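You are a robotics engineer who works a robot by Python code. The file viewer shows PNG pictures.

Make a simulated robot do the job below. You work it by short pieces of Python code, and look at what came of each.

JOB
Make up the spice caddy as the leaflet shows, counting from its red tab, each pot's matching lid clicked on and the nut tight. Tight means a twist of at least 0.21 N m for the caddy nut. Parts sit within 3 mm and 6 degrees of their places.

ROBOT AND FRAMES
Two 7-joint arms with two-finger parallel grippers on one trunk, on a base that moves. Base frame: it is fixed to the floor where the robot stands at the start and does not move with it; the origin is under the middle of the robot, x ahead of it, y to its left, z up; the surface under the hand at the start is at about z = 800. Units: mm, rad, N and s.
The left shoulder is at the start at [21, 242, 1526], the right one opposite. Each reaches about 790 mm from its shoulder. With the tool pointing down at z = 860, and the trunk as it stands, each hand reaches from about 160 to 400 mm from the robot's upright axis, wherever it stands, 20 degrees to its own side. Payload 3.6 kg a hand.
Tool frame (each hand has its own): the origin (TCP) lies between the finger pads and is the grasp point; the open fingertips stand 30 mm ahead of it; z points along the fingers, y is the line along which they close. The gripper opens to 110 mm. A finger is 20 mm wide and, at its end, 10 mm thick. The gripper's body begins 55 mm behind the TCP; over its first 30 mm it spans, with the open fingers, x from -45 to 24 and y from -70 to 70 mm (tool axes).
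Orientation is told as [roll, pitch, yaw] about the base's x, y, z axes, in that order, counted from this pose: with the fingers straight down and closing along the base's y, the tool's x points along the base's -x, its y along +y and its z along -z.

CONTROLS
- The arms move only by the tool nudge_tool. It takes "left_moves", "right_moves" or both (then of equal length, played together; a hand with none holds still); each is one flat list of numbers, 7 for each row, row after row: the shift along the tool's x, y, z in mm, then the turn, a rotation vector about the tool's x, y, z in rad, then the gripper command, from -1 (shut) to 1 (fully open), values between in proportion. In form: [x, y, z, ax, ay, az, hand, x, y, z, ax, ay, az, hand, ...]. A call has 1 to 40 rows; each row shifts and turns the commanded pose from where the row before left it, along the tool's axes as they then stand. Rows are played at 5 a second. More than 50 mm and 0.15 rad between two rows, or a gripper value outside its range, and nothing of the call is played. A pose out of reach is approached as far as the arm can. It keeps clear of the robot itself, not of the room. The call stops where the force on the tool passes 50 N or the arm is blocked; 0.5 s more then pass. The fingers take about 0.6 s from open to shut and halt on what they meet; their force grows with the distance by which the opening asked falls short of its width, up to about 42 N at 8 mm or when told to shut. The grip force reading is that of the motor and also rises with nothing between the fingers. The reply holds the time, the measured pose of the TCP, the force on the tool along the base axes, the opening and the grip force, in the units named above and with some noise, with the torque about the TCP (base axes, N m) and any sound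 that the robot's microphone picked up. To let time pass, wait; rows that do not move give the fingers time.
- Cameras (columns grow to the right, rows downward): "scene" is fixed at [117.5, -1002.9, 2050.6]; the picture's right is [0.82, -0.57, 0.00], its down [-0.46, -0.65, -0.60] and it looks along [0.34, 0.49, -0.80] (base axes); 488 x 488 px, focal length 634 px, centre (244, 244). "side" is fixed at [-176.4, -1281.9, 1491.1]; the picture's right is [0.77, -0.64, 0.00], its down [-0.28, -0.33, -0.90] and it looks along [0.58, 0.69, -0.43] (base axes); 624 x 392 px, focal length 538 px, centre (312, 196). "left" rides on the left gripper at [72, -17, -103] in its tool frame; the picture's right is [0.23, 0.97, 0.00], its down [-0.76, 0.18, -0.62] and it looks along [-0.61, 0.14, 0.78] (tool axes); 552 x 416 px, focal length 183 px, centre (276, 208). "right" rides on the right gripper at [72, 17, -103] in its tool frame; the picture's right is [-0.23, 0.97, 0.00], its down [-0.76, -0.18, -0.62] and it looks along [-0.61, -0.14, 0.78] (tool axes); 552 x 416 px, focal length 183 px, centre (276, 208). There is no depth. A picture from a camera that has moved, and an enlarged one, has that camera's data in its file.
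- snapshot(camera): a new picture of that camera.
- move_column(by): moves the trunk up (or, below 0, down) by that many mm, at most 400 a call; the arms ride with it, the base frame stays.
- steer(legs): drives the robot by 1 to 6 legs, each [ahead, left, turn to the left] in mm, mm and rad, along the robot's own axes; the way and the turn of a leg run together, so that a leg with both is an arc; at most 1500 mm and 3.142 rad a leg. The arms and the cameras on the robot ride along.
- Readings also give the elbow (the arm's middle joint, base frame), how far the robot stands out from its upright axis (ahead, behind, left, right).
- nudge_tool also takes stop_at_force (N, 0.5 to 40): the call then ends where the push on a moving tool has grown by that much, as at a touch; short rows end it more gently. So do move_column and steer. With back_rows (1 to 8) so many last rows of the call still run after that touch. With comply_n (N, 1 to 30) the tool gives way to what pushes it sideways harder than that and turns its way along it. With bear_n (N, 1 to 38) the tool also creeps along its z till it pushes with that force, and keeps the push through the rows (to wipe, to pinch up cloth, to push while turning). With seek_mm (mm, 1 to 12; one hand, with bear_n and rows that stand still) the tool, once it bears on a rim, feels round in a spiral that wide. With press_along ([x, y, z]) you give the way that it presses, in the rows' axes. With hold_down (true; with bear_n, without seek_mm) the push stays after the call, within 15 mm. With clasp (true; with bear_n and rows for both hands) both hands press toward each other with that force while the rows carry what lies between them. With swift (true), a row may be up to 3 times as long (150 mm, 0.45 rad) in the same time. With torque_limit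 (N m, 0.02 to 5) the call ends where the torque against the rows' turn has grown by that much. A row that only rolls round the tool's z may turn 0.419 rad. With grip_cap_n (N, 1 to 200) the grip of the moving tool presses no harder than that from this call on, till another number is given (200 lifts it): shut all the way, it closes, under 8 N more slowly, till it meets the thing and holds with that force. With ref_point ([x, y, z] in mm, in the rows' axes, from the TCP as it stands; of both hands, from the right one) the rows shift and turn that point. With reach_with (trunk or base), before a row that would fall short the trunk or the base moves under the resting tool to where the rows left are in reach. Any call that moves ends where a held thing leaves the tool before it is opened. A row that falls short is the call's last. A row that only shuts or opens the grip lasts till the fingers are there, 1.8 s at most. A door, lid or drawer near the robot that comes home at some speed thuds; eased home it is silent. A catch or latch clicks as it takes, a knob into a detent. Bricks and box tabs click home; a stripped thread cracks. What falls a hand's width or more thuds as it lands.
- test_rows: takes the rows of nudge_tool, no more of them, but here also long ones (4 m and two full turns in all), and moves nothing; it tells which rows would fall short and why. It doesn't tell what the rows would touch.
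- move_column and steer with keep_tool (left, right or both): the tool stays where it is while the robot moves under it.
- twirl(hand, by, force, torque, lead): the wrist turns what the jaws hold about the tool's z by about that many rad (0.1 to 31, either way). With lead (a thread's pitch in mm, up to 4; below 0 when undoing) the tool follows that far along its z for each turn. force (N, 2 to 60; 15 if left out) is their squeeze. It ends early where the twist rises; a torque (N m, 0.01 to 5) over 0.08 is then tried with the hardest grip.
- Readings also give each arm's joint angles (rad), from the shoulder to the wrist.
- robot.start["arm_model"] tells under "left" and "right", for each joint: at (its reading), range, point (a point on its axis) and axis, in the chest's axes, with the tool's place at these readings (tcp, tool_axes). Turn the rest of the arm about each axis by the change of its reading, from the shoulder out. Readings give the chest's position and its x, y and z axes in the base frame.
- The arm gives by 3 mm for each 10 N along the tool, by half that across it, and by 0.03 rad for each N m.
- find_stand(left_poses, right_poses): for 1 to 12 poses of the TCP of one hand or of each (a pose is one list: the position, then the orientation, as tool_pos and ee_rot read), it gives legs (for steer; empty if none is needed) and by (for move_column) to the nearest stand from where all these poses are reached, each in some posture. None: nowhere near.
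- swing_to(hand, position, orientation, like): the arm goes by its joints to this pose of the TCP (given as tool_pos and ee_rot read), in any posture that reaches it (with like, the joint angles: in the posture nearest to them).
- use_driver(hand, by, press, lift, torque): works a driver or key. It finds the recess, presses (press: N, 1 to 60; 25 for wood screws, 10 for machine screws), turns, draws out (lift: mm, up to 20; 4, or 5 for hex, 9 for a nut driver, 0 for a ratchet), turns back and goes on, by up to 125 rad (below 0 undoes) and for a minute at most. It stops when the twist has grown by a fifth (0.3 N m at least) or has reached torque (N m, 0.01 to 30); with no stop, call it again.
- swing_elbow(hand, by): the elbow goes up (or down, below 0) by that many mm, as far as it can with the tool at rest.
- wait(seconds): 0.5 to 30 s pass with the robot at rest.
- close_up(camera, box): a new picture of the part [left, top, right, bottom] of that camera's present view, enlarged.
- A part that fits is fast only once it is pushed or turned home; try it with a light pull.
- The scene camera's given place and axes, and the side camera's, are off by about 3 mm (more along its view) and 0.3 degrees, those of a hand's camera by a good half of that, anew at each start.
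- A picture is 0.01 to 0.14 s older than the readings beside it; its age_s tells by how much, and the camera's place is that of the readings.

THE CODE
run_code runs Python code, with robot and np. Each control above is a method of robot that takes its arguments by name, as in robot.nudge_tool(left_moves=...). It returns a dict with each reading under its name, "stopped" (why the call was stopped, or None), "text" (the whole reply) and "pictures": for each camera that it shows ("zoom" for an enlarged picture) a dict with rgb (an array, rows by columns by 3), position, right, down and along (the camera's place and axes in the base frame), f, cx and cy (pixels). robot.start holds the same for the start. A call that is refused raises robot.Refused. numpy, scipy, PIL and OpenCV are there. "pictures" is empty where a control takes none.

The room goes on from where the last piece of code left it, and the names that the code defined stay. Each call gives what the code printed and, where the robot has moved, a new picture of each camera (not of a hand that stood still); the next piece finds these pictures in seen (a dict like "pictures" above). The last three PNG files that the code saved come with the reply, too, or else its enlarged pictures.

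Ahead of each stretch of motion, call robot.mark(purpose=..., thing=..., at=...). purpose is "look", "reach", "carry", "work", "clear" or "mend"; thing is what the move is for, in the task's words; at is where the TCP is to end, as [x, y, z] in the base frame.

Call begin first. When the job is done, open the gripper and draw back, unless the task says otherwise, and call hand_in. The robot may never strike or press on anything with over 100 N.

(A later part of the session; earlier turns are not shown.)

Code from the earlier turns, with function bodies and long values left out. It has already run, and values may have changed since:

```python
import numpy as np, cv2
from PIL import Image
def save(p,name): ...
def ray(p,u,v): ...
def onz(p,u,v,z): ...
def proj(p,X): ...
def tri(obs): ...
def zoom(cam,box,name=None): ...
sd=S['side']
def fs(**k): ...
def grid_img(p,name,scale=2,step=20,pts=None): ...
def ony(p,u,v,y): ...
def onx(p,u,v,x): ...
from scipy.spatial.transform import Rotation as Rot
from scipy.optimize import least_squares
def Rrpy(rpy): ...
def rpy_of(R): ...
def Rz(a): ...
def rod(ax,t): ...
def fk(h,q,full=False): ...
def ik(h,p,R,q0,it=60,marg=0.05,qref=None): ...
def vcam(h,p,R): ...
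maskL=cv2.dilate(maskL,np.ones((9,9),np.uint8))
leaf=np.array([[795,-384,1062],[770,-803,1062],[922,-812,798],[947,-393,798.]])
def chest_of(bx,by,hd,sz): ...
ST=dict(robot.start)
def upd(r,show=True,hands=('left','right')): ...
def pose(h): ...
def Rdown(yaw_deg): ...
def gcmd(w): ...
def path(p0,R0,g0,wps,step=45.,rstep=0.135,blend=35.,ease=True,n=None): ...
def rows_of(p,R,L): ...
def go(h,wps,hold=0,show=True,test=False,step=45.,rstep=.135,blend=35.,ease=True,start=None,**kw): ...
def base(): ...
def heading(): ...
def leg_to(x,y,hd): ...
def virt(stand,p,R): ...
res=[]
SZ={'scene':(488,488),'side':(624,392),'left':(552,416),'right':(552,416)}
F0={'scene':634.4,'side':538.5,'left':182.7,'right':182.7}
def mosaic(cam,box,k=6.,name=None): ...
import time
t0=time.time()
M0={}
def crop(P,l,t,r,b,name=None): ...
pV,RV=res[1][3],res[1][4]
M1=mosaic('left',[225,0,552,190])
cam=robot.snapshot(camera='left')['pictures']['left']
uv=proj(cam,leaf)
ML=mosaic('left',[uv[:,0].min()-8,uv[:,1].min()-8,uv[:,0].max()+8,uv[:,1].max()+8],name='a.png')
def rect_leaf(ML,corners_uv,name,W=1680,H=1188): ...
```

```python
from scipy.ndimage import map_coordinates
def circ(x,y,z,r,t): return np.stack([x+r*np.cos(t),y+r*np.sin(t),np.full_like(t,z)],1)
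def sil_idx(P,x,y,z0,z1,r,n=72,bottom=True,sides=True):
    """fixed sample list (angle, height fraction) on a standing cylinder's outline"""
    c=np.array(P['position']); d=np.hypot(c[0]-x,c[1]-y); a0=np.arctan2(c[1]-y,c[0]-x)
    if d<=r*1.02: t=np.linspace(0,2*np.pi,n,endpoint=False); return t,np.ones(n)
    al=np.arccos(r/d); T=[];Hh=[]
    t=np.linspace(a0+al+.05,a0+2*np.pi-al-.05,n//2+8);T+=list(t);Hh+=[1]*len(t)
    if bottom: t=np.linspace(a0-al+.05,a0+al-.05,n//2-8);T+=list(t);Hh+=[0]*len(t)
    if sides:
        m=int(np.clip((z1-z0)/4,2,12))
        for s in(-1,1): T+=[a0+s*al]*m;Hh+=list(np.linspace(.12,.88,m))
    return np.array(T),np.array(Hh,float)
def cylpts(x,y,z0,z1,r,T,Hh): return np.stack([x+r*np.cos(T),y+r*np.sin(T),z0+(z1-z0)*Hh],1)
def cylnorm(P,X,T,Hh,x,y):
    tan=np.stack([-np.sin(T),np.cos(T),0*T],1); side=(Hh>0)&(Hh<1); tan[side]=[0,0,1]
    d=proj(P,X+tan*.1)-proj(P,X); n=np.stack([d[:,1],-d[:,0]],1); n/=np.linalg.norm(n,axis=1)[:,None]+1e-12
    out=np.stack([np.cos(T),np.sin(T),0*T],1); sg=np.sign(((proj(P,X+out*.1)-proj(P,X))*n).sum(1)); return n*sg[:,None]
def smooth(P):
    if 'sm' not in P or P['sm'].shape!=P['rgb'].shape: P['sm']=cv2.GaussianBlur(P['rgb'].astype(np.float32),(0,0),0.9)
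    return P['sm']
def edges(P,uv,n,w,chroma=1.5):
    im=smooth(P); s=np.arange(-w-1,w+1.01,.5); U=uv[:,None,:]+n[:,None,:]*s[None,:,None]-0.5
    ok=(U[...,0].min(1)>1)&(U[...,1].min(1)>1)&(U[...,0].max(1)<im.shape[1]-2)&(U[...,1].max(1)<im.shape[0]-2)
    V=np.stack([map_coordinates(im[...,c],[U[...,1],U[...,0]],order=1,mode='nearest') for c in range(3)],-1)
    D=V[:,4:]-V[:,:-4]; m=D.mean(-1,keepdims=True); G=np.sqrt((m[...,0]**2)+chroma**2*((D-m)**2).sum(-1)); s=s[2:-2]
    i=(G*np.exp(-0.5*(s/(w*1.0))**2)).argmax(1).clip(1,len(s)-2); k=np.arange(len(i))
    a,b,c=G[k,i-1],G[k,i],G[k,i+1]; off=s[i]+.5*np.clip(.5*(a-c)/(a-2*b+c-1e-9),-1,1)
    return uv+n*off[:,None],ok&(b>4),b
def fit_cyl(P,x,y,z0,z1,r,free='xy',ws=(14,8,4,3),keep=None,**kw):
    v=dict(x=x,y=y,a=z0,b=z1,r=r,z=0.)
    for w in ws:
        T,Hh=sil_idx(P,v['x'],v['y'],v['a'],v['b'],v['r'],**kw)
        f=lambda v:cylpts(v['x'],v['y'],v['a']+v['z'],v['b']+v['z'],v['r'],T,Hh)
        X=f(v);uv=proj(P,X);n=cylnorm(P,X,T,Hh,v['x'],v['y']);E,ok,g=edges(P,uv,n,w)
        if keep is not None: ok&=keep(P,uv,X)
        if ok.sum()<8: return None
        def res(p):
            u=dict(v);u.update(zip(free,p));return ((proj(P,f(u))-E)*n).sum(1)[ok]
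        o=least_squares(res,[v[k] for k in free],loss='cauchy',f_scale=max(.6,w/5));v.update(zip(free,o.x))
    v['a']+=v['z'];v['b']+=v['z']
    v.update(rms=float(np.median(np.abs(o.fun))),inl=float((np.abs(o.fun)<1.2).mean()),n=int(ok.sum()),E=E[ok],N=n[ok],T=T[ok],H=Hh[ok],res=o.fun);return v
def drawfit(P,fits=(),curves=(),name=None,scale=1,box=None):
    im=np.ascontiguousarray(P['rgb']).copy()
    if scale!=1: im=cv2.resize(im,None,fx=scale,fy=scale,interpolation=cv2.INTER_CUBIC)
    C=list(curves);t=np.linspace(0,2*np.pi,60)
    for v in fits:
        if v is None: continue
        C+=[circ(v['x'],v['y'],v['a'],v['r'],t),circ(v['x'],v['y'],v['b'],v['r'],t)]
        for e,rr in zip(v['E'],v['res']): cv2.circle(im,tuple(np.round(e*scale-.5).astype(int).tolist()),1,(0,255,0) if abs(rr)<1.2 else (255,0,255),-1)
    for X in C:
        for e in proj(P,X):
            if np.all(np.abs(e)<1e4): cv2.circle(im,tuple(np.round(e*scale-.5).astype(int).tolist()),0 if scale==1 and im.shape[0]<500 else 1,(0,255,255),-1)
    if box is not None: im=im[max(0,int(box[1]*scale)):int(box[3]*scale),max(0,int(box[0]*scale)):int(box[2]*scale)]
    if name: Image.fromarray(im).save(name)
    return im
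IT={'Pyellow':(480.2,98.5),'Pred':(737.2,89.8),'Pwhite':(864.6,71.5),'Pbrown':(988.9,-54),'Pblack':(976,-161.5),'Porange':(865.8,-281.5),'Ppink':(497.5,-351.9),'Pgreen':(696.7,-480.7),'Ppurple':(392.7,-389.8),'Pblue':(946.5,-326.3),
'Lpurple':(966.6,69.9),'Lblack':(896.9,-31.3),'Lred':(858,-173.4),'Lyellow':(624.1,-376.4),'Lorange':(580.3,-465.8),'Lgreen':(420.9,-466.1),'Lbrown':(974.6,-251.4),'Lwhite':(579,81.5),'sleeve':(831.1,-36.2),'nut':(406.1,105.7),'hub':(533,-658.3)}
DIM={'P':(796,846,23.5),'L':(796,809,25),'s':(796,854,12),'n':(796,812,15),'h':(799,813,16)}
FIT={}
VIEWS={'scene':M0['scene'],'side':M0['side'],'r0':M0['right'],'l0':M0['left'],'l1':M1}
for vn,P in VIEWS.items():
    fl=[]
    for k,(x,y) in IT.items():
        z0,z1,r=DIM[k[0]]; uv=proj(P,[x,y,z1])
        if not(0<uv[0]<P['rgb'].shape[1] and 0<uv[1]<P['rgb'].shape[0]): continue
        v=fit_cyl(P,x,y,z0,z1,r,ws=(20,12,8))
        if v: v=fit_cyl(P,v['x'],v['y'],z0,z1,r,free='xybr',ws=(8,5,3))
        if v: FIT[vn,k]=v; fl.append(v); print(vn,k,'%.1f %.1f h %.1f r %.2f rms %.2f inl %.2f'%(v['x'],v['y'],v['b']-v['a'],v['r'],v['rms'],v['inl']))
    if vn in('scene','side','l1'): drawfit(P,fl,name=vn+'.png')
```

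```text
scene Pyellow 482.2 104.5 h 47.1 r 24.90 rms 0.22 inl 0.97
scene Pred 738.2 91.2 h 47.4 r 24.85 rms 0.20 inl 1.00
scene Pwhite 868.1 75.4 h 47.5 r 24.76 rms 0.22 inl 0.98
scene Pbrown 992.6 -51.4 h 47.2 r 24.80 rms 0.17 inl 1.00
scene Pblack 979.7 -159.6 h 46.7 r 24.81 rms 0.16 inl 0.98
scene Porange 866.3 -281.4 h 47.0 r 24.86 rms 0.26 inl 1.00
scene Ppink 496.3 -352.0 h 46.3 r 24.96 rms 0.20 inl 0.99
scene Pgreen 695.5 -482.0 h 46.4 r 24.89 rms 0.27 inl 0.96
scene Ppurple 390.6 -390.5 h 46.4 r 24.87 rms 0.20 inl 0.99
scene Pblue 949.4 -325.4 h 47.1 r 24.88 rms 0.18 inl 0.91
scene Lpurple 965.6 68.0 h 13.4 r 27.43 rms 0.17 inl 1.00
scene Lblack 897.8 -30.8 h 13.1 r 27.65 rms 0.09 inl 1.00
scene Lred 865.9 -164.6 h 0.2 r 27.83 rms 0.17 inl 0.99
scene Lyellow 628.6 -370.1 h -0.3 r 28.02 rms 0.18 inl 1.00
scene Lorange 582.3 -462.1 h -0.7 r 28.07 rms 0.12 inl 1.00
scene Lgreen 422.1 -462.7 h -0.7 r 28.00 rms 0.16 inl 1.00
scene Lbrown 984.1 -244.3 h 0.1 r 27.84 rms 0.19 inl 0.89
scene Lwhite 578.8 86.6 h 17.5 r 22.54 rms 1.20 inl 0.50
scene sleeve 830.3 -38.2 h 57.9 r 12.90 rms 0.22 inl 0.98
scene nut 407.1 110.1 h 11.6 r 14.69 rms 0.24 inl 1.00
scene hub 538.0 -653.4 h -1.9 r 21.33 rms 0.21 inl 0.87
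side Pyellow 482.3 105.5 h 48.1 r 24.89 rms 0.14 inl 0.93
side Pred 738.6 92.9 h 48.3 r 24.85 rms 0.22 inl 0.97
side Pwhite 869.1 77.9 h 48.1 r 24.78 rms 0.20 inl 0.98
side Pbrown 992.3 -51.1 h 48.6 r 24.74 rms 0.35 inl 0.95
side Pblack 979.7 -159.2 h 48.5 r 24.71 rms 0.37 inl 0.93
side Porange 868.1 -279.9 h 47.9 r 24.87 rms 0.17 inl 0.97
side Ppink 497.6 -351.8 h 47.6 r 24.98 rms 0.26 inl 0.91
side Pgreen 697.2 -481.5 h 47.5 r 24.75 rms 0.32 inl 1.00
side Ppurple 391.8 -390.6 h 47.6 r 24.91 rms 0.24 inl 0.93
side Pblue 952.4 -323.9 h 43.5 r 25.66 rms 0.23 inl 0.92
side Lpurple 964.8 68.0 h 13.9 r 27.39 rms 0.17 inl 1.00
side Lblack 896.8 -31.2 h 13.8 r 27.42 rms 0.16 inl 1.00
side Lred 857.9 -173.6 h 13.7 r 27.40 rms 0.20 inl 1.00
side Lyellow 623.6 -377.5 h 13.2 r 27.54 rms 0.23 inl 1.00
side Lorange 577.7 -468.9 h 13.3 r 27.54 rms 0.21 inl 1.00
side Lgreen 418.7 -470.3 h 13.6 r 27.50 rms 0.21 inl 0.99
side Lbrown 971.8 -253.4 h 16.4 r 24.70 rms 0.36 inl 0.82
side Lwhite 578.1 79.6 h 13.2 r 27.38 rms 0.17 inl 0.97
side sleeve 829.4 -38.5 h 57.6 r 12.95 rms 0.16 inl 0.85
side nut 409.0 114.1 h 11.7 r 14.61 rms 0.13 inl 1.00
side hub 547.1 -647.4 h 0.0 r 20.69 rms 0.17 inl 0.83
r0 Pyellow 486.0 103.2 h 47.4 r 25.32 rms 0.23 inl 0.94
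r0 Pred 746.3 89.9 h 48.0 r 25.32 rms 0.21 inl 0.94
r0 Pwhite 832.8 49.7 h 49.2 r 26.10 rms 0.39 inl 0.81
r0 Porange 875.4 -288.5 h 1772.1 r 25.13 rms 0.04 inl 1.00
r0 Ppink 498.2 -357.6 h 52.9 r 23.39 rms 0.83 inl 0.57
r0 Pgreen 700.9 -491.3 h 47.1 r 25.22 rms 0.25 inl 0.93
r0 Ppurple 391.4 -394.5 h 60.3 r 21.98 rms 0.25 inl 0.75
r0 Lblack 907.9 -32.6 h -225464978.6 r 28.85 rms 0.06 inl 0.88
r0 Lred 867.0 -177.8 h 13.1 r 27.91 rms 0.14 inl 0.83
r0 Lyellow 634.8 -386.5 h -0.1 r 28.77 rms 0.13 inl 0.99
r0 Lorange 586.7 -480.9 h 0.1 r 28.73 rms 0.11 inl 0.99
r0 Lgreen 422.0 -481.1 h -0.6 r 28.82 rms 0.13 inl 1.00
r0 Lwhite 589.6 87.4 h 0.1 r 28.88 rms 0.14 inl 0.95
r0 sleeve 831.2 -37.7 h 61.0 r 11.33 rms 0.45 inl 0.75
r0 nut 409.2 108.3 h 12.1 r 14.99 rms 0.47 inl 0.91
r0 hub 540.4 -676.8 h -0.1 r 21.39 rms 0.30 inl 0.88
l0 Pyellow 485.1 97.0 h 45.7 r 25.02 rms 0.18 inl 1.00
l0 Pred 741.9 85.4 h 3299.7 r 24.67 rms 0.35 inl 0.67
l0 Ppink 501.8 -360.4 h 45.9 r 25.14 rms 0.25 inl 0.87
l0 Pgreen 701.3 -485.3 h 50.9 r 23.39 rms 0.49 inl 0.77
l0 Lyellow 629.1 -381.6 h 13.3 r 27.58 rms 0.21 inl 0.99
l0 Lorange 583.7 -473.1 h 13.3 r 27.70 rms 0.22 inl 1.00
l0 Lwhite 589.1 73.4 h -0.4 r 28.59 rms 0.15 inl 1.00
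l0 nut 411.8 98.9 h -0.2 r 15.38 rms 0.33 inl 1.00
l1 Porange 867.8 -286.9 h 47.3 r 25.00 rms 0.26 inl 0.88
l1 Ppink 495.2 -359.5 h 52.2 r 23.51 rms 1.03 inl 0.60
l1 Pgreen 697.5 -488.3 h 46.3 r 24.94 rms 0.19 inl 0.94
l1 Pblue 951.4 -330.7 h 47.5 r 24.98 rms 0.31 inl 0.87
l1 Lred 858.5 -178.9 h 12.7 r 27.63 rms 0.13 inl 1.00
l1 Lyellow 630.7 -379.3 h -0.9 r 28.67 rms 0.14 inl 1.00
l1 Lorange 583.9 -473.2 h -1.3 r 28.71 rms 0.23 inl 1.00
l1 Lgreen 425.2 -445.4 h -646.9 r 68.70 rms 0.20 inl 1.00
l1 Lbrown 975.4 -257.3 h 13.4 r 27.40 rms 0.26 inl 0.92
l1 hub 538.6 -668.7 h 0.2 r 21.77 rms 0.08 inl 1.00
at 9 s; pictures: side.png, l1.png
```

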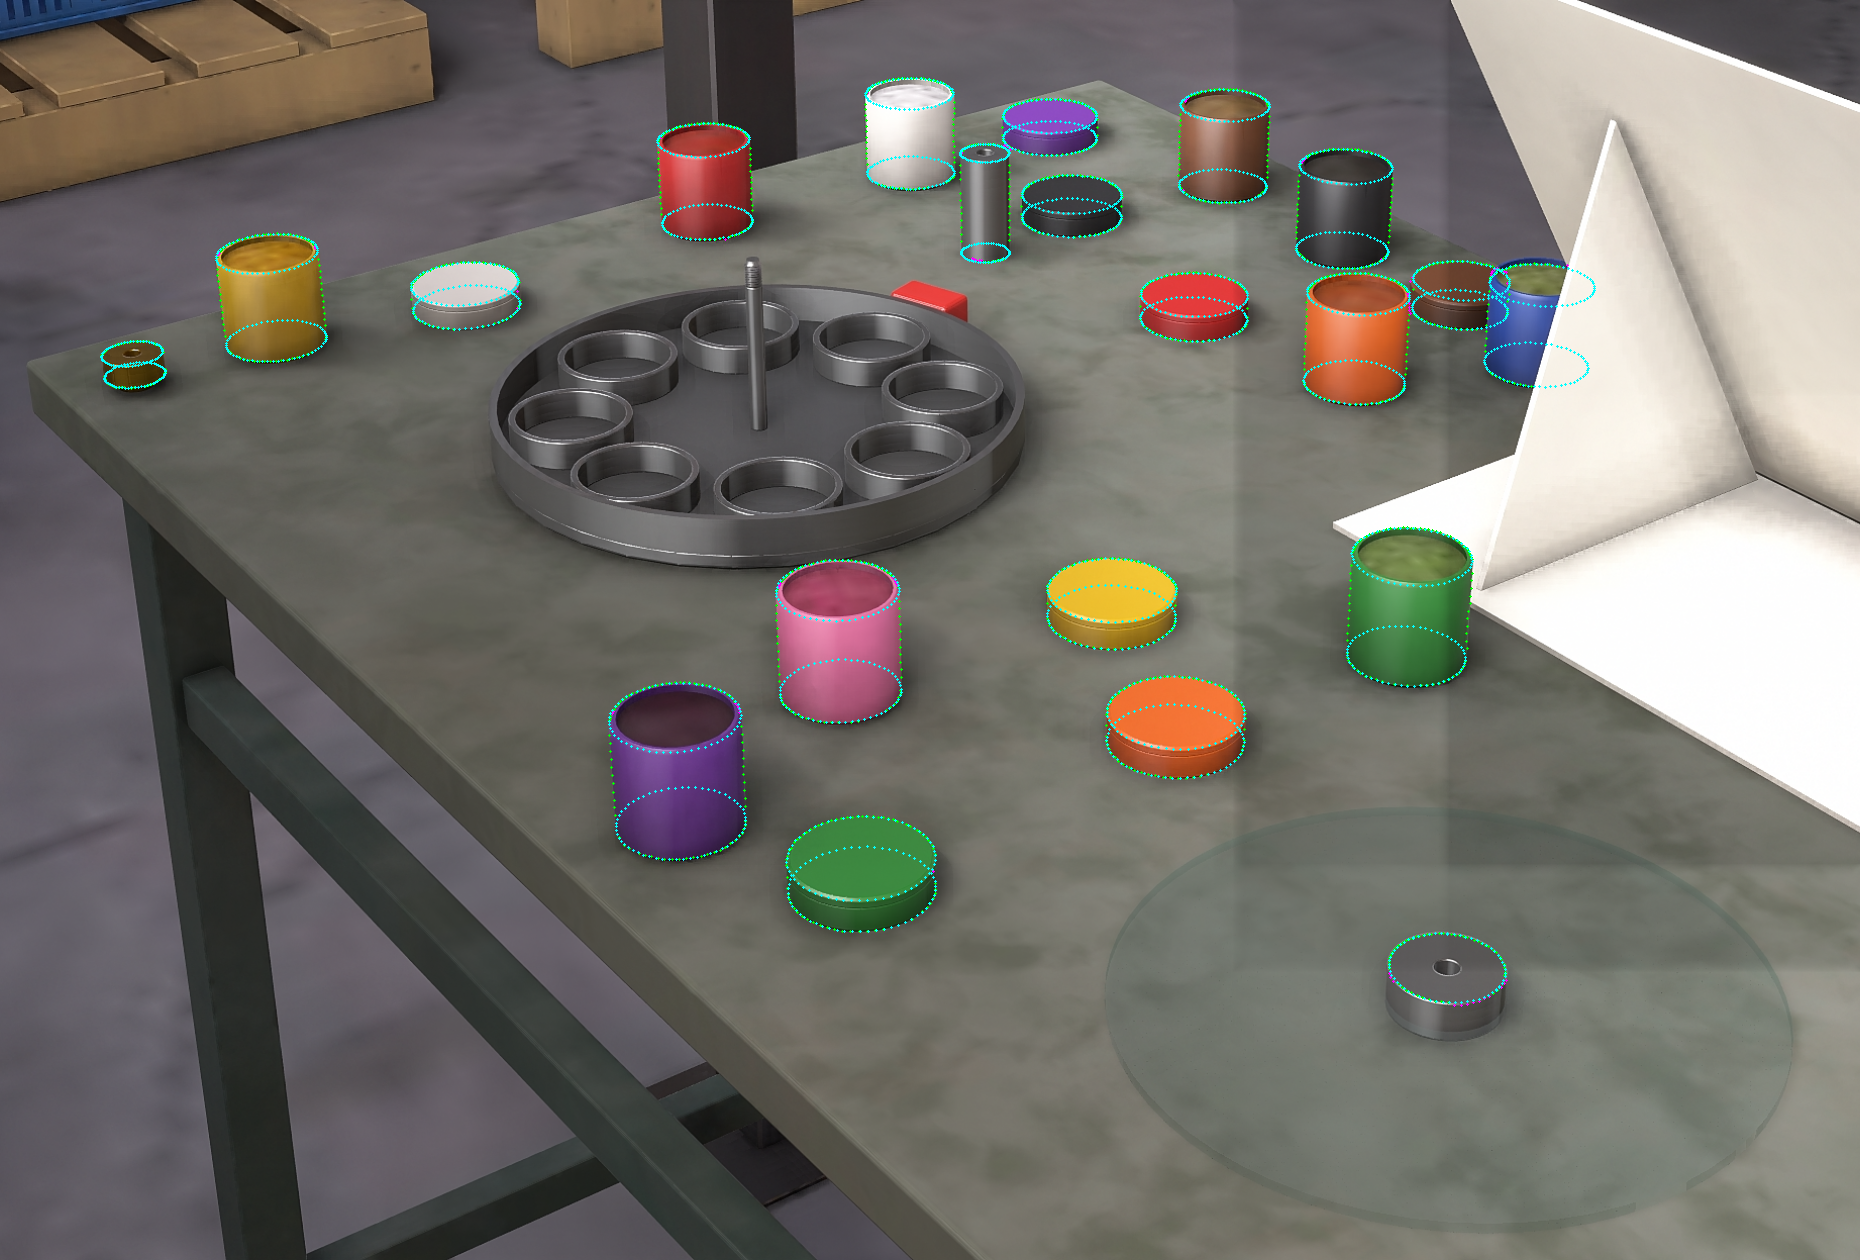

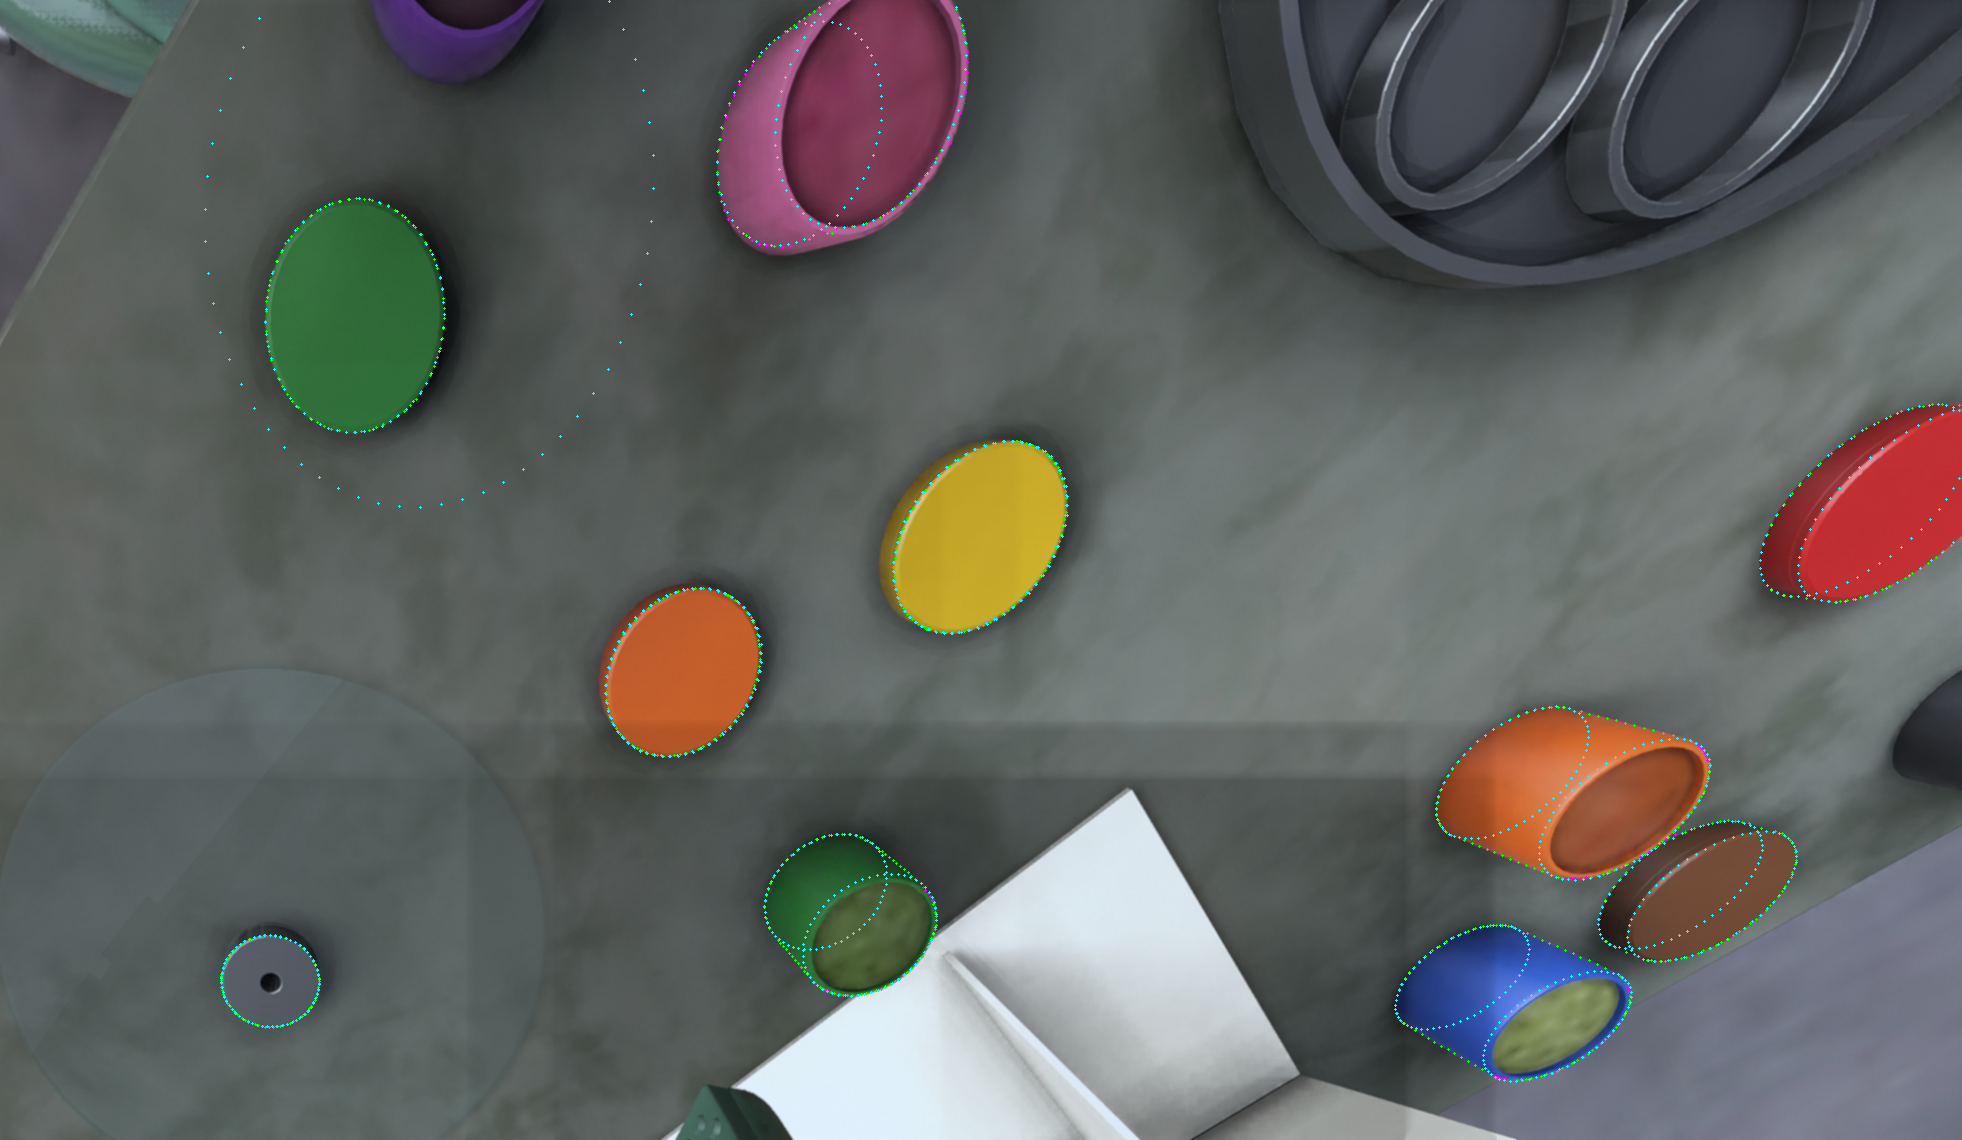

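```python
from scipy.sparse import lil_matrix
M2=mosaic('scene',[135,165,275,280])
VIEWS['scene2']=M2
VCAM={'scene':'scene','scene2':'scene','side':'side','r0':'right','l0':'left','l1':'left'}
PAR={'zt':799.,'hP':47.5,'rP':24.8,'hL':13.4,'rL':27.5,'hs':58.,'rs':12.9,'hn':11.7,'rn':14.6,'hh':18.,'rh':20.5}
PRI={}
def addpar(k,v,sd=None):
    PAR[k]=v
    if sd: PRI[k]=(v,sd)
for c,(a,b) in {'scene':(3.5,.005),'side':(3.5,.005),'left':(1.7,.003),'right':(1.7,.003)}.items():
    for i in range(6): addpar('c_%s_%d'%(c,i),0.,a if i<3 else b)
def addview(vn,P,cam):
    VIEWS[vn]=P;VCAM[vn]=cam
    if cam in('left','right'):
        for i in range(6): addpar('v_%s_%d'%(vn,i),0.,.5 if i<3 else .0013)
for vn in('r0','l0','l1'): addview(vn,VIEWS[vn],VCAM[vn])
for k,(x,y) in IT.items():
    v=FIT.get(('side',k)); 
    if v is None or k in('hub','Lbrown','Pblue'): v=dict(x=x,y=y)
    addpar(k+'x',v['x']+1,30);addpar(k+'y',v['y']-4,30)
def corr(P,cam,vn=None,par=None):
    par=par or PAR; M=np.array([P['right'],P['down'],P['along']],float).T
    d=np.array([par['c_%s_%d'%(cam,i)] for i in range(6)])
    if vn and 'v_%s_0'%vn in par: d=d+np.array([par['v_%s_%d'%(vn,i)] for i in range(6)])
    M2_=M@Rot.from_rotvec(d[3:]).as_matrix(); smooth(P); Q=dict(P)
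    Q.update(position=np.array(P['position'])+M@d[:3],right=M2_[:,0],down=M2_[:,1],along=M2_[:,2]); return Q
def cv_(vn,par=None): return corr(VIEWS[vn],VCAM[vn],vn,par)
OBS={}
def geom(g,par):
    if g[0]=='item':
        k=g[1];return par[k+'x'],par[k+'y'],par['zt'],par['zt']+par['h'+k[0]],par['r'+k[0]]
    if g[0]=='top':
        k=g[1];z=par['zt']+par['h'+k[0]];return par[k+'x'],par[k+'y'],z,z,par['r'+k[0]]
    if g[0]=='ring':
        a=par['ca']+g[1]*np.pi/4;z=par['zt']+par['hr'];return par['cx']+par['cR']*np.cos(a),par['cy']+par['cR']*np.sin(a),z,z,par[g[2]]
    if g[0]=='rim':
        z=par['zt']+par['hm'];return par['cx'],par['cy'],z,z,par[g[1]]
def observe(vn,g,w,full=False,n=48,keep=None):
    P=cv_(vn);x,y,a,b,r=geom(g,PAR)
    if (np.array([x,y,b])-P['position'])@P['along']<20: return
    if a==b: T=np.linspace(0,2*np.pi,n,endpoint=False);Hh=np.ones(n)
    else: T,Hh=sil_idx(P,x,y,a,b,r,n=n)
    X=cylpts(x,y,a,b,r,T,Hh);uv=proj(P,X);N=cylnorm(P,X,T,Hh,x,y);E,ok,gm=edges(P,uv,N,w,chroma=3)
    if VCAM[vn] in('left','right'):
        u0=((uv-[P['cx'],P['cy']])*182.7/P['f']+[276,208]).astype(int).clip(0,[551,415])
        ok&=P.get('mask',MASK[VCAM[vn]])[u0[:,1],u0[:,0]]==0
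    if keep is not None: ok&=keep(P,uv,X)
    if ok.sum()<8: OBS.pop((vn,g),None);return
    OBS[vn,g]=dict(T=T[ok],H=Hh[ok],E=E[ok],N=N[ok])
maskR=np.zeros((416,552),np.uint8)
cv2.fillPoly(maskR,[np.array([(40,416),(55,383),(105,308),(130,255),(165,215),(200,182),(210,183),(217,203),(207,247),(365,222),(346,175),(346,153),(360,150),(385,167),(425,212),(440,212),(468,268),(552,365),(552,416)])],1)
MASK={'left':maskL,'right':cv2.dilate(maskR,np.ones((7,7),np.uint8))}
def resid(key,par,cache):
    vn,g=key;o=OBS[key]
    if vn not in cache: cache[vn]=cv_(vn,par)
    return ((proj(cache[vn],cylpts(*geom(g,par),o['T'],o['H']))-o['E'])*o['N']).sum(1)
def BA(fs=1.,iters=4,fixed=(),only=None):
    names=[k for k in PAR if k not in fixed and (only is None or only(k))];keys=list(OBS)
    class Tr(dict):
        def __getitem__(s,k): s.u.add(k);return dict.__getitem__(s,k)
    dep={}
    for key in keys:
        t=Tr(PAR);t.u=set();resid(key,t,{});dep[key]=t.u
    idx={k:i for i,k in enumerate(names)}
    for it in range(iters):
        cache={};r0={k:resid(k,PAR,cache) for k in keys};J={k:{} for k in keys}
        for nme in names:
            p=dict(PAR);e=1e-4;p[nme]+=e;c=dict(cache) if nme[:2] not in('c_','v_') else {}
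            for k in keys:
                if nme in dep[k]: J[k][idx[nme]]=(resid(k,p,c)-r0[k])/e
        A=np.eye(len(names))*1e-6;b=np.zeros(len(names))
        for k in keys:
            if not J[k]: continue
            ii=list(J[k]);Jm=np.stack([J[k][i] for i in ii],1);w=1/(1+(r0[k]/fs)**2)**2*(6/48)/.5**2
            A[np.ix_(ii,ii)]+=Jm.T@(Jm*w[:,None]);b[ii]+=Jm.T@(w*r0[k])
        for nme in names:
            if nme in PRI: A[idx[nme],idx[nme]]+=1/PRI[nme][1]**2;b[idx[nme]]+=(PAR[nme]-PRI[nme][0])/PRI[nme][1]**2
        d=-np.linalg.solve(A,b)
        for nme in names: PAR[nme]+=d[idx[nme]]
    global SD;SD=dict(zip(names,np.sqrt(np.diag(np.linalg.inv(A)))))
    cache={};out={}
    for k in keys: out.setdefault(k[0],[]).extend(np.abs(resid(k,PAR,cache)))
    print({k:(len(v),round(float(np.median(v)),2)) for k,v in out.items()})
# seed from the good single-view fits
for (vn,k),v in FIT.items():
    h=v['b']-v['a']
    if k!='hub' and v['inl']>=.85 and abs(h-PAR['h'+k[0]])<2.2: OBS[vn,('item',k)]=dict(T=v['T'],H=v['H'],E=v['E'],N=v['N'])
for vn in('scene','side','r0','l1'):
    v=FIT[vn,'hub'];OBS[vn,('top','hub')]=dict(T=v['T'],H=v['H'],E=v['E'],N=v['N'])
for fs_ in(40,10,3,1.2): BA(fs_,3)
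for w in(4,2.5):
    for vn in VIEWS:
        for k in IT: observe(vn,('item',k) if k!='hub' else('top',k),w)
    BA(1.,3)
def showpar(f): print({k:(round(float(PAR[k]),2 if abs(PAR[k])>.05 else 4),round(float(SD.get(k,0)),2 if SD.get(k,0)>.02 else 4)) for k in PAR if f(k)})
showpar(lambda k:k[:2]!='v_')
def ortho(P,cx,cy,z,half,res=.25):
    g=np.arange(-half,half,res);Y,X=np.meshgrid(cy-g,cx-g)
    uv=proj(P,np.stack([X,Y,np.full_like(X,z)],-1)).astype(np.float32)-.5
    return cv2.remap(P['rgb'],uv[...,0],uv[...,1],cv2.INTER_CUBIC)
Image.fromarray(np.hstack([ortho(cv_(v),604,-151,818,150,.4) for v in('scene2','r0')])).save('a.png')
```

```text
{'scene': (1336, 0.37), 'side': (1649, 0.57), 'r0': (438, 0.43), 'l0': (322, 0.58), 'l1': (487, 0.56)}
{'scene': (1336, 0.36), 'side': (1649, 0.56), 'r0': (438, 0.43), 'l0': (322, 0.58), 'l1': (487, 0.56)}
{'scene': (1336, 0.34), 'side': (1649, 0.55), 'r0': (438, 0.43), 'l0': (322, 0.54), 'l1': (487, 0.53)}
{'scene': (1336, 0.31), 'side': (1649, 0.52), 'r0': (438, 0.42), 'l0': (322, 0.47), 'l1': (487, 0.4)}
{'scene': (1293, 0.33), 'side': (1275, 0.5), 'r0': (697, 0.45), 'l0': (432, 0.66), 'l1': (583, 0.42), 'scene2': (76, 0.62)}
{'scene': (1283, 0.33), 'side': (1274, 0.48), 'r0': (698, 0.38), 'l0': (430, 0.46), 'l1': (593, 0.38), 'scene2': (76, 0.14)}
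{'zt': (799.58, 1.52), 'hP': (47.47, 0.12), 'rP': (24.73, 0.05), 'hL': (12.31, 0.1), 'rL': (27.6, 0.06), 'hs': (56.53, 0.29), 'rs': (12.96, 0.09), 'hn': (14.1, 0.21), 'rn': (14.06, 0.08), 'hh': (14.53, 0.18), 'rh': (21.08, 0.06), 'c_scene_0': (-0.12, 1.42), 'c_scene_1': (-1.63, 1.23), 'c_scene_2': (-2.08, 1.89), 'c_scene_3': (-0.0024, 0.0006), 'c_scene_4': (0.002, 0.001), 'c_scene_5': (-0.0023, 0.0011), 'c_side_0': (-1.05, 1.6), 'c_side_1': (-2.59, 1.21), 'c_side_2': (-0.52, 1.81), 'c_side_3': (-0.0015, 0.0003), 'c_side_4': (0.0027, 0.0012), 'c_side_5': (-0.001, 0.0007), 'c_left_0': (0.06, 0.92), 'c_left_1': (0.73, 1.01), 'c_left_2': (-1.91, 1.13), 'c_left_3': (0.0033, 0.0011), 'c_left_4': (-0.0016, 0.0012), 'c_left_5': (0.0028, 0.0013), 'c_right_0': (0.85, 0.94), 'c_right_1': (-1.87, 1.01), 'c_right_2': (2.57, 1.1), 'c_right_3': (0.002, 0.0013), 'c_right_4': (-0.0011, 0.0015), 'c_right_5': (-0.0043, 0.0015), 'Pyellowx': (481.41, 1.18), 'Pyellowy': (95.84, 1.17), 'Predx': (736.59, 1.54), 'Predy': (83.27, 1.39), 'Pwhitex': (866.29, 1.74), 'Pwhitey': (67.9, 1.51), 'Pbrownx': (990.82, 1.91), 'Pbrowny': (-57.95, 1.56), 'Pblackx': (977.94, 1.87), 'Pblacky': (-165.89, 1.49), 'Porangex': (865.43, 1.66), 'Porangey': (-287.15, 1.32), 'Ppinkx': (496.06, 1.05), 'Ppinky': (-358.22, 0.92), 'Pgreenx': (694.95, 1.38), 'Pgreeny': (-487.32, 1.15), 'Ppurplex': (390.79, 0.92), 'Ppurpley': (-396.48, 0.84), 'Pbluex': (948.45, 1.81), 'Pbluey': (-330.89, 1.41), 'Lpurplex': (964.02, 1.9), 'Lpurpley': (61.17, 1.62), 'Lblackx': (896.41, 1.76), 'Lblacky': (-37.43, 1.46), 'Lredx': (857.27, 1.65), 'Lredy': (-179.13, 1.34), 'Lyellowx': (623.28, 1.25), 'Lyellowy': (-381.85, 1.05), 'Lorangex': (577.65, 1.19), 'Lorangey': (-472.71, 1.03), 'Lgreenx': (419.01, 0.97), 'Lgreeny': (-474.0, 0.89), 'Lbrownx':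 (974.15, 1.86), 'Lbrowny': (-257.57, 1.46), 'Lwhitex': (577.75, 1.3), 'Lwhitey': (71.77, 1.23), 'sleevex': (828.87, 1.64), 'sleevey': (-44.83, 1.39), 'nutx': (406.23, 1.09), 'nuty': (99.97, 1.13), 'hubx': (533.83, 1.2), 'huby': (-661.97, 1.14)}
at 9 s; pictures: a.png
```

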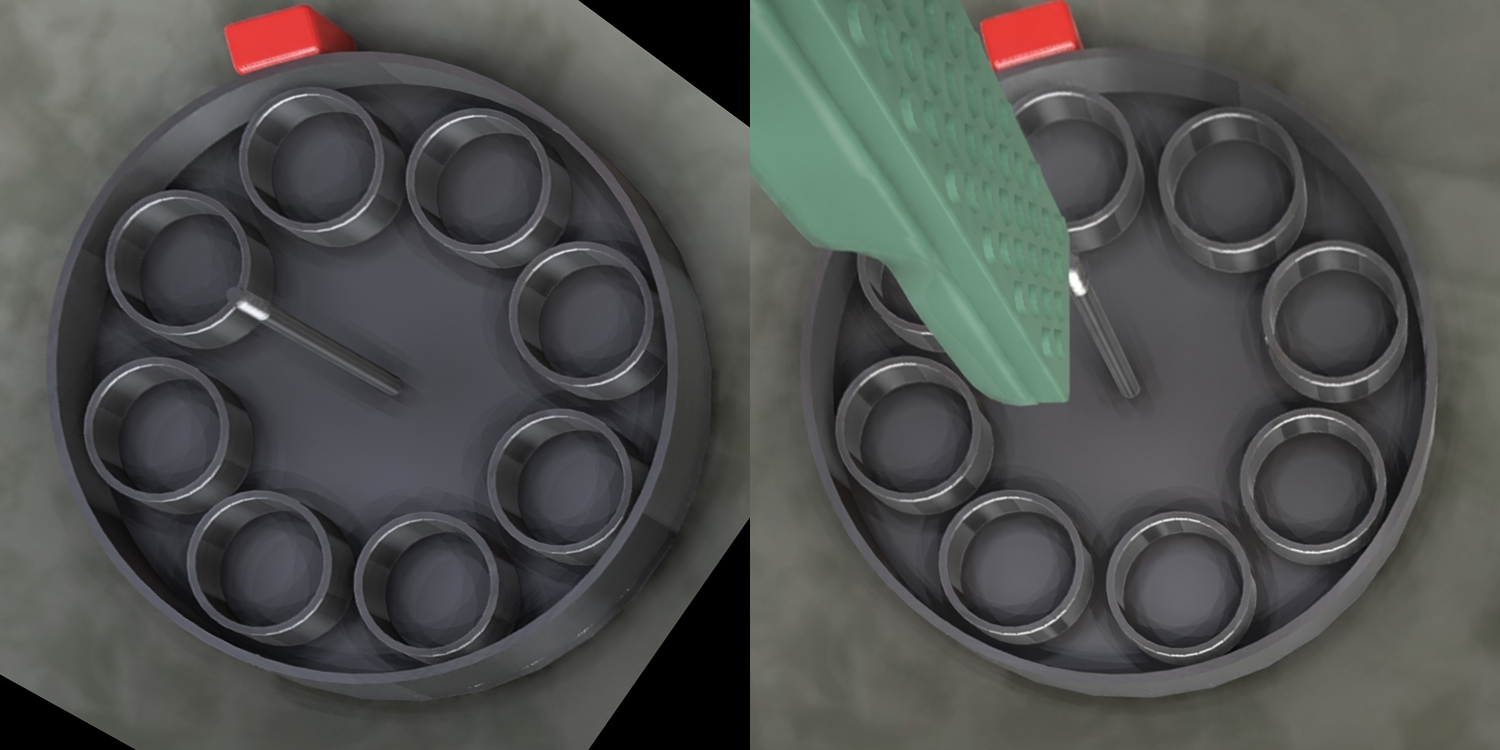

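```python
for k,v,s in[('cx',605.2,5),('cy',-148.6,5),('ca',np.radians(15),.05),('cR',88,2),('hr',20,3),('ri',26,1),('ro',29,1),('hm',26,4),('mi',123,2),('mo',126,2)]: addpar(k,v,s)
def obs_caddy(vn,w,rings=range(8),keep=None,rim=True):
    for j in rings:
        for e in('ri','ro'): observe(vn,('ring',j,e),w,n=32,keep=keep)
    if rim:
        for e in('mi','mo'): observe(vn,('rim',e),w,n=96,keep=keep)
for w in(3,2.5,2):
    for vn in('scene2','r0','side','l0'): obs_caddy(vn,w)
    BA(1.,2)
showpar(lambda k:k in('zt','cx','cy','ca','cR','hr','ri','ro','hm','mi','mo') or k.startswith('v_l1') or k.startswith('c_left'))
t=np.linspace(0,2*np.pi,50)
def caddy_curves(par=None):
    par=par or PAR;C=[]
    for g in [('ring',j,e) for j in range(8) for e in('ri','ro')]+[('rim','mi'),('rim','mo')]:
        x,y,a,b,r=geom(g,par);C.append(circ(x,y,a,r,np.linspace(0,2*np.pi,30 if g[0]=='ring' else 100)))
    return C
drawfit(cv_('side'),curves=caddy_curves(),name='a.png',scale=2,box=(470,240,1050,580))
print('rod',tri([(cv_('side'),752.5,260),(cv_('scene'),450+363,450+198)]),tri([(cv_('side'),760,426),(cv_('scene'),450+372,450+333)]))
pr=robot.snapshot(camera='right')['pictures']['right']
for u,v in[(25,0),(80,155),(102,150),(118,163)]: print((u,v),onz(pr,u,v,800),onz(pr,u,v,0))
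print([ (z,proj(sd,[186,-247,z]).round()) for z in(600,700,750,800,900,950,1100,1150)])
def seat(j): a=PAR['ca']+j*np.pi/4; return np.array([PAR['cx']+PAR['cR']*np.cos(a),PAR['cy']+PAR['cR']*np.sin(a)])
ORDER=['yellow','red','green','white','brown','purple','orange','black']
for j,c_ in enumerate(ORDER): print(c_,seat(j))
```

```text
{'scene': (1283, 0.34), 'side': (1969, 0.54), 'r0': (1235, 0.57), 'l0': (755, 0.82), 'l1': (593, 0.38), 'scene2': (769, 0.71)}
{'scene': (1283, 0.34), 'side': (1963, 0.44), 'r0': (1233, 0.46), 'l0': (755, 0.59), 'l1': (593, 0.39), 'scene2': (774, 0.41)}
{'scene': (1283, 0.34), 'side': (1967, 0.41), 'r0': (1237, 0.34), 'l0': (758, 0.49), 'l1': (593, 0.39), 'scene2': (778, 0.26)}
{'zt': (799.32, 1.48), 'c_left_0': (0.18, 0.89), 'c_left_1': (0.61, 0.99), 'c_left_2': (-2.02, 1.12), 'c_left_3': (0.003, 0.0011), 'c_left_4': (-0.0015, 0.0012), 'c_left_5': (0.0029, 0.0013), 'v_l1_0': (0.09, 0.47), 'v_l1_1': (-0.12, 0.45), 'v_l1_2': (0.23, 0.43), 'v_l1_3': (-0.0003, 0.001), 'v_l1_4': (0.0004, 0.0009), 'v_l1_5': (-0.0004, 0.0009), 'cx': (604.89, 1.18), 'cy': (-149.5, 1.03), 'ca': (0.26, 0.0014), 'cR': (87.96, 0.15), 'hr': (20.4, 0.09), 'ri': (25.52, 0.05), 'ro': (29.03, 0.06), 'hm': (25.46, 0.12), 'mi': (122.07, 0.22), 'mo': (125.91, 0.22)}
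rod (array([ 604.88, -149.43,  892.01]), [0.0, 0.0]) (array([ 604.09, -150.92,  806.94]), [0.3, 0.3])
(25, 0) [-340.79 -715.51  800.  ] [-1092.53  -740.72     0.  ]
(80, 155) [ -366.46 -1014.08   800.  ] [-1160.76 -1534.34     0.  ]
(102, 150) [-302.78 -984.93  800.  ] [ -991.5  -1456.87     0.  ]
(118, 163) [ -271.9  -1016.14   800.  ] [ -909.41 -1539.82     0.  ]
[(600, array([154., 345.])), (700, array([148., 312.])), (750, array([145., 294.])), (800, array([143., 276.])), (900, array([136., 238.])), (950, array([133., 218.])), (1100, array([123., 152.])), (1150, array([119., 129.]))]
yellow [ 689.8 -126.5]
red [648.67 -73.2 ]
green [581.89 -64.59]
white [ 528.59 -105.73]
brown [ 519.99 -172.5 ]
purple [ 561.12 -225.8 ]
orange [ 627.9 -234.4]
black [ 681.19 -193.27]
at 9 s; pictures: a.png
```

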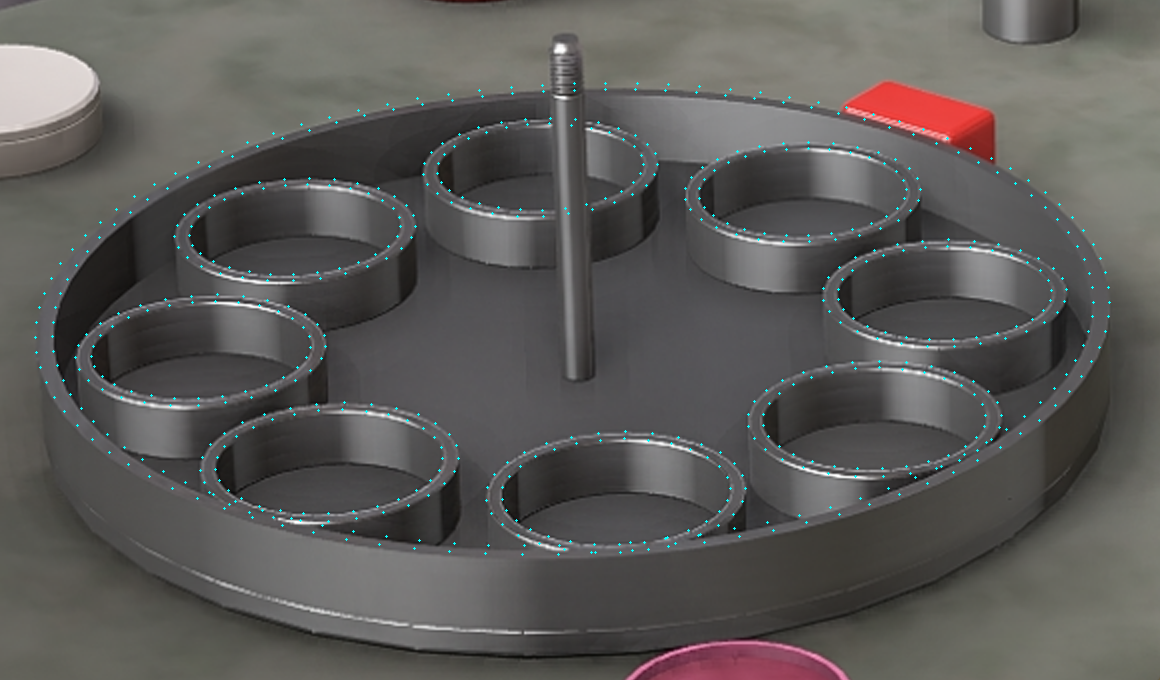

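```python
HD=heading()
def xy(k): return np.array([PAR[k+'x'],PAR[k+'y']])
def P3(p,z): return np.array([p[0],p[1],z],float)
def mark(purpose,thing,at): robot.mark(purpose=purpose,thing=thing,at=[float(round(x,1)) for x in at])
def vtest(stand,wps,h='left'):
    W=[virt(stand,p,R)+(1,) for p,R in wps]; p,R=pose(h); rows=rows_of(p,R,W)
    r=robot.test_rows(**{h+'_moves':rows}); print(r['text'])
B=(225,-190,HD,1251);Mst=(125,-190,HD,1251);Pst=(40,-190,HD,1251)
vtest(B,[(P3(xy('Pblack'),905),Rdown(-95)),(P3(xy('Pblack'),858),Rdown(-95)),(P3(xy('Pblack'),930),Rdown(-95)),(P3(seat(7),930),Rdown(-95)),(P3(seat(7),864),Rdown(-95))])
vtest(B,[(P3(xy('Pbrown'),905),Rdown(-75)),(P3(xy('Pbrown'),858),Rdown(-75)),(P3(xy('Lbrown'),831),Rdown(-75)),(P3(xy('Lpurple'),831),Rdown(-50))])
vtest(Mst,[(P3(xy('Porange'),905),Rdown(-30)),(P3(xy('Porange'),858),Rdown(-30)),(P3(seat(6),930),Rdown(-10)),(P3(seat(6),864),Rdown(-10)),(P3(xy('Pgreen'),858),Rdown(-30)),(P3(seat(2),930),Rdown(-10)),(P3(seat(2),864),Rdown(-10))])
vtest(Pst,[(P3(xy('Pred'),905),Rdown(-50)),(P3(xy('Pred'),858),Rdown(-50)),(P3(seat(1),930),Rdown(-50)),(P3(xy('Pyellow'),930),Rdown(-50)),(P3(xy('Pyellow'),858),Rdown(-50)),(P3(seat(3),930),Rdown(-95)),(P3(seat(4),930),Rdown(-75)),(P3(xy('Ppurple'),930),Rdown(-50)),(P3(xy('Ppurple'),858),Rdown(-50))])
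mark('reach','black pot',P3(xy('Pblack'),858))
r=upd(robot.move_column(by=-275))
```

```text
every row is in reach
every row is in reach
every row is in reach
every row is in reach
t 12.5 stopped: None base [185.7, -247.0, -1.114] chest z 1251.7
  left [966.8, -313.3, 1050.1] [0.386, -0.115, -1.149] F [-0.4, -1.1, 0.2] T [-0.04, 0.01, 0.02] w 110.1 0.1 el [722.4, -91.9, 1215.6] q [0.401, 1.45, -0.248, 1.466, 1.625, -1.768, 0.468]
  right [131.2, -772.8, 894.1] [-0.003, 0.021, -1.114] F [-0.6, 0.6, -0.7] T [0.01, 0.0, -0.01] w 109.7 0.0 el [115.9, -508.8, 980.4] q [0.499, -0.236, 0.354, 1.751, 1.471, 2.836, 1.435]
at 13 s; pictures: scene, right, left, side
```

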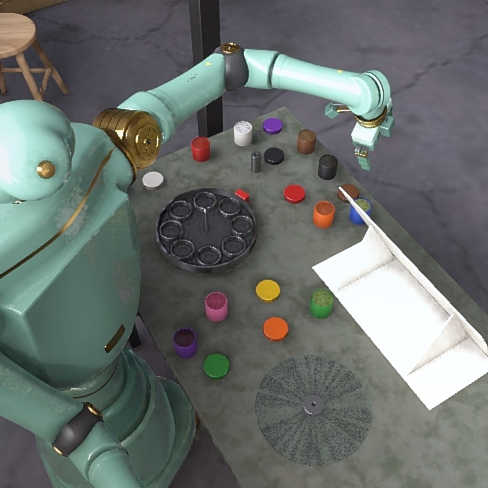

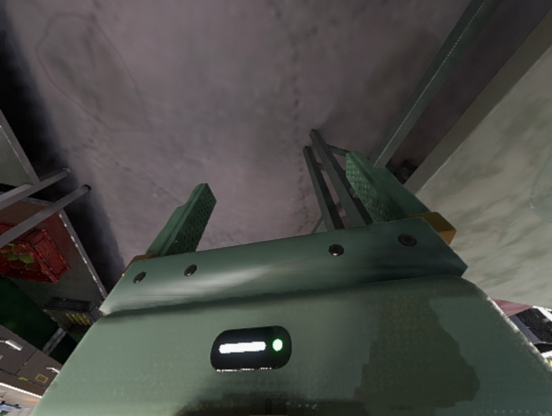

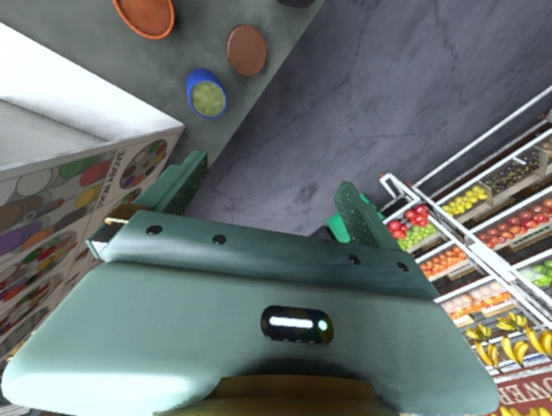

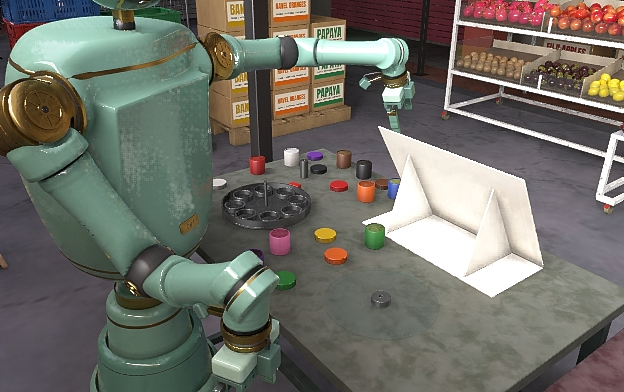

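```python
def drive(x,y,hd=None,show=True):
    hd=heading() if hd is None else hd
    return upd(robot.steer(legs=[leg_to(x,y,hd)]),show,('left',))
r=drive(228,-190)
r=go('left',[(P3(xy('Pblack'),908),Rdown(-95),gcmd(74))])
def fingermask(h,w):
    m=np.zeros((416,552),np.uint8); cam=vcam(h,np.zeros(3),np.eye(3))
    for s in(-1,1):
        for (x0,x1,t,z0,z1) in[(-11,11,12,5,31),(-13,13,22,-50,10)]:
            X=np.array([[x,s*y,z] for x in(x0,x1) for y in(w/2-1,w/2+t) for z in(z0,z1)])
            cv2.fillConvexPoly(m,cv2.convexHull(proj(cam,X).astype(np.int32)),1)
    poly=[(0,416),(0,375),(85,240),(118,203),(135,207),(412,246),(440,295),(500,383),(500,416)] if h=='left' else [(40,416),(105,308),(130,262),(425,212),(468,268),(552,365),(552,416)]
    cv2.fillPoly(m,[np.array(poly)],1); return cv2.dilate(m,np.ones((3,3),np.uint8))
NV=[0]
def look(pts=None,h='left',box=None,k=6,margin=8,name=None):
    cam=robot.snapshot(camera=h)['pictures'][h]
    if box is None:
        uv=proj(cam,np.array(pts));box=[uv[:,0].min()-margin,uv[:,1].min()-margin,uv[:,0].max()+margin,uv[:,1].max()+margin]
    P=mosaic(h,box,k,name);P['mask']=fingermask(h,ST[h+'_grip_width']);P['tool']=pose(h)
    NV[0]+=1;vn='w%d'%NV[0];addview(vn,P,h);return vn
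vn=look(box=[150,0,400,230])
Q=cv_(vn);t=np.linspace(0,2*np.pi,60)
C=[circ(*xy(k),PAR['zt']+z,PAR['r'+k[0]],t) for k in IT for z in(0,PAR['h'+k[0]]) if (P3(xy(k),800)-Q['position'])@Q['along']>30]
drawfit(Q,curves=C,name='a.png');print(vn)
```

```text
t 13.6 stopped: None base [228.4, -194.5, -1.11] chest z 1250.5
  left [1009.0, -254.3, 1049.3] [0.382, -0.115, -1.151] F [0.2, 0.0, 0.4] T [-0.05, 0.02, 0.0] w 110.1 0.1 el [764.3, -33.2, 1214.1] q [0.401, 1.45, -0.248, 1.466, 1.625, -1.766, 0.468]
t 15.6 stopped: None base [228.2, -194.7, -1.11] chest z 1250.9
  left [977.8, -168.4, 909.1] [0.002, -0.002, -1.657] F [0.0, -0.3, 0.1] T [0.0, 0.02, 0.0] w 73.6 0.0 el [759.8, -20.1, 1221.8] q [0.099, 1.515, -0.459, 1.176, 2.073, -1.328, -0.581]
   > left joints allow a turn about the tool's z of: [2.443, -3.491]
w1
at 16 s; pictures: scene, right, left, side, a.png
```

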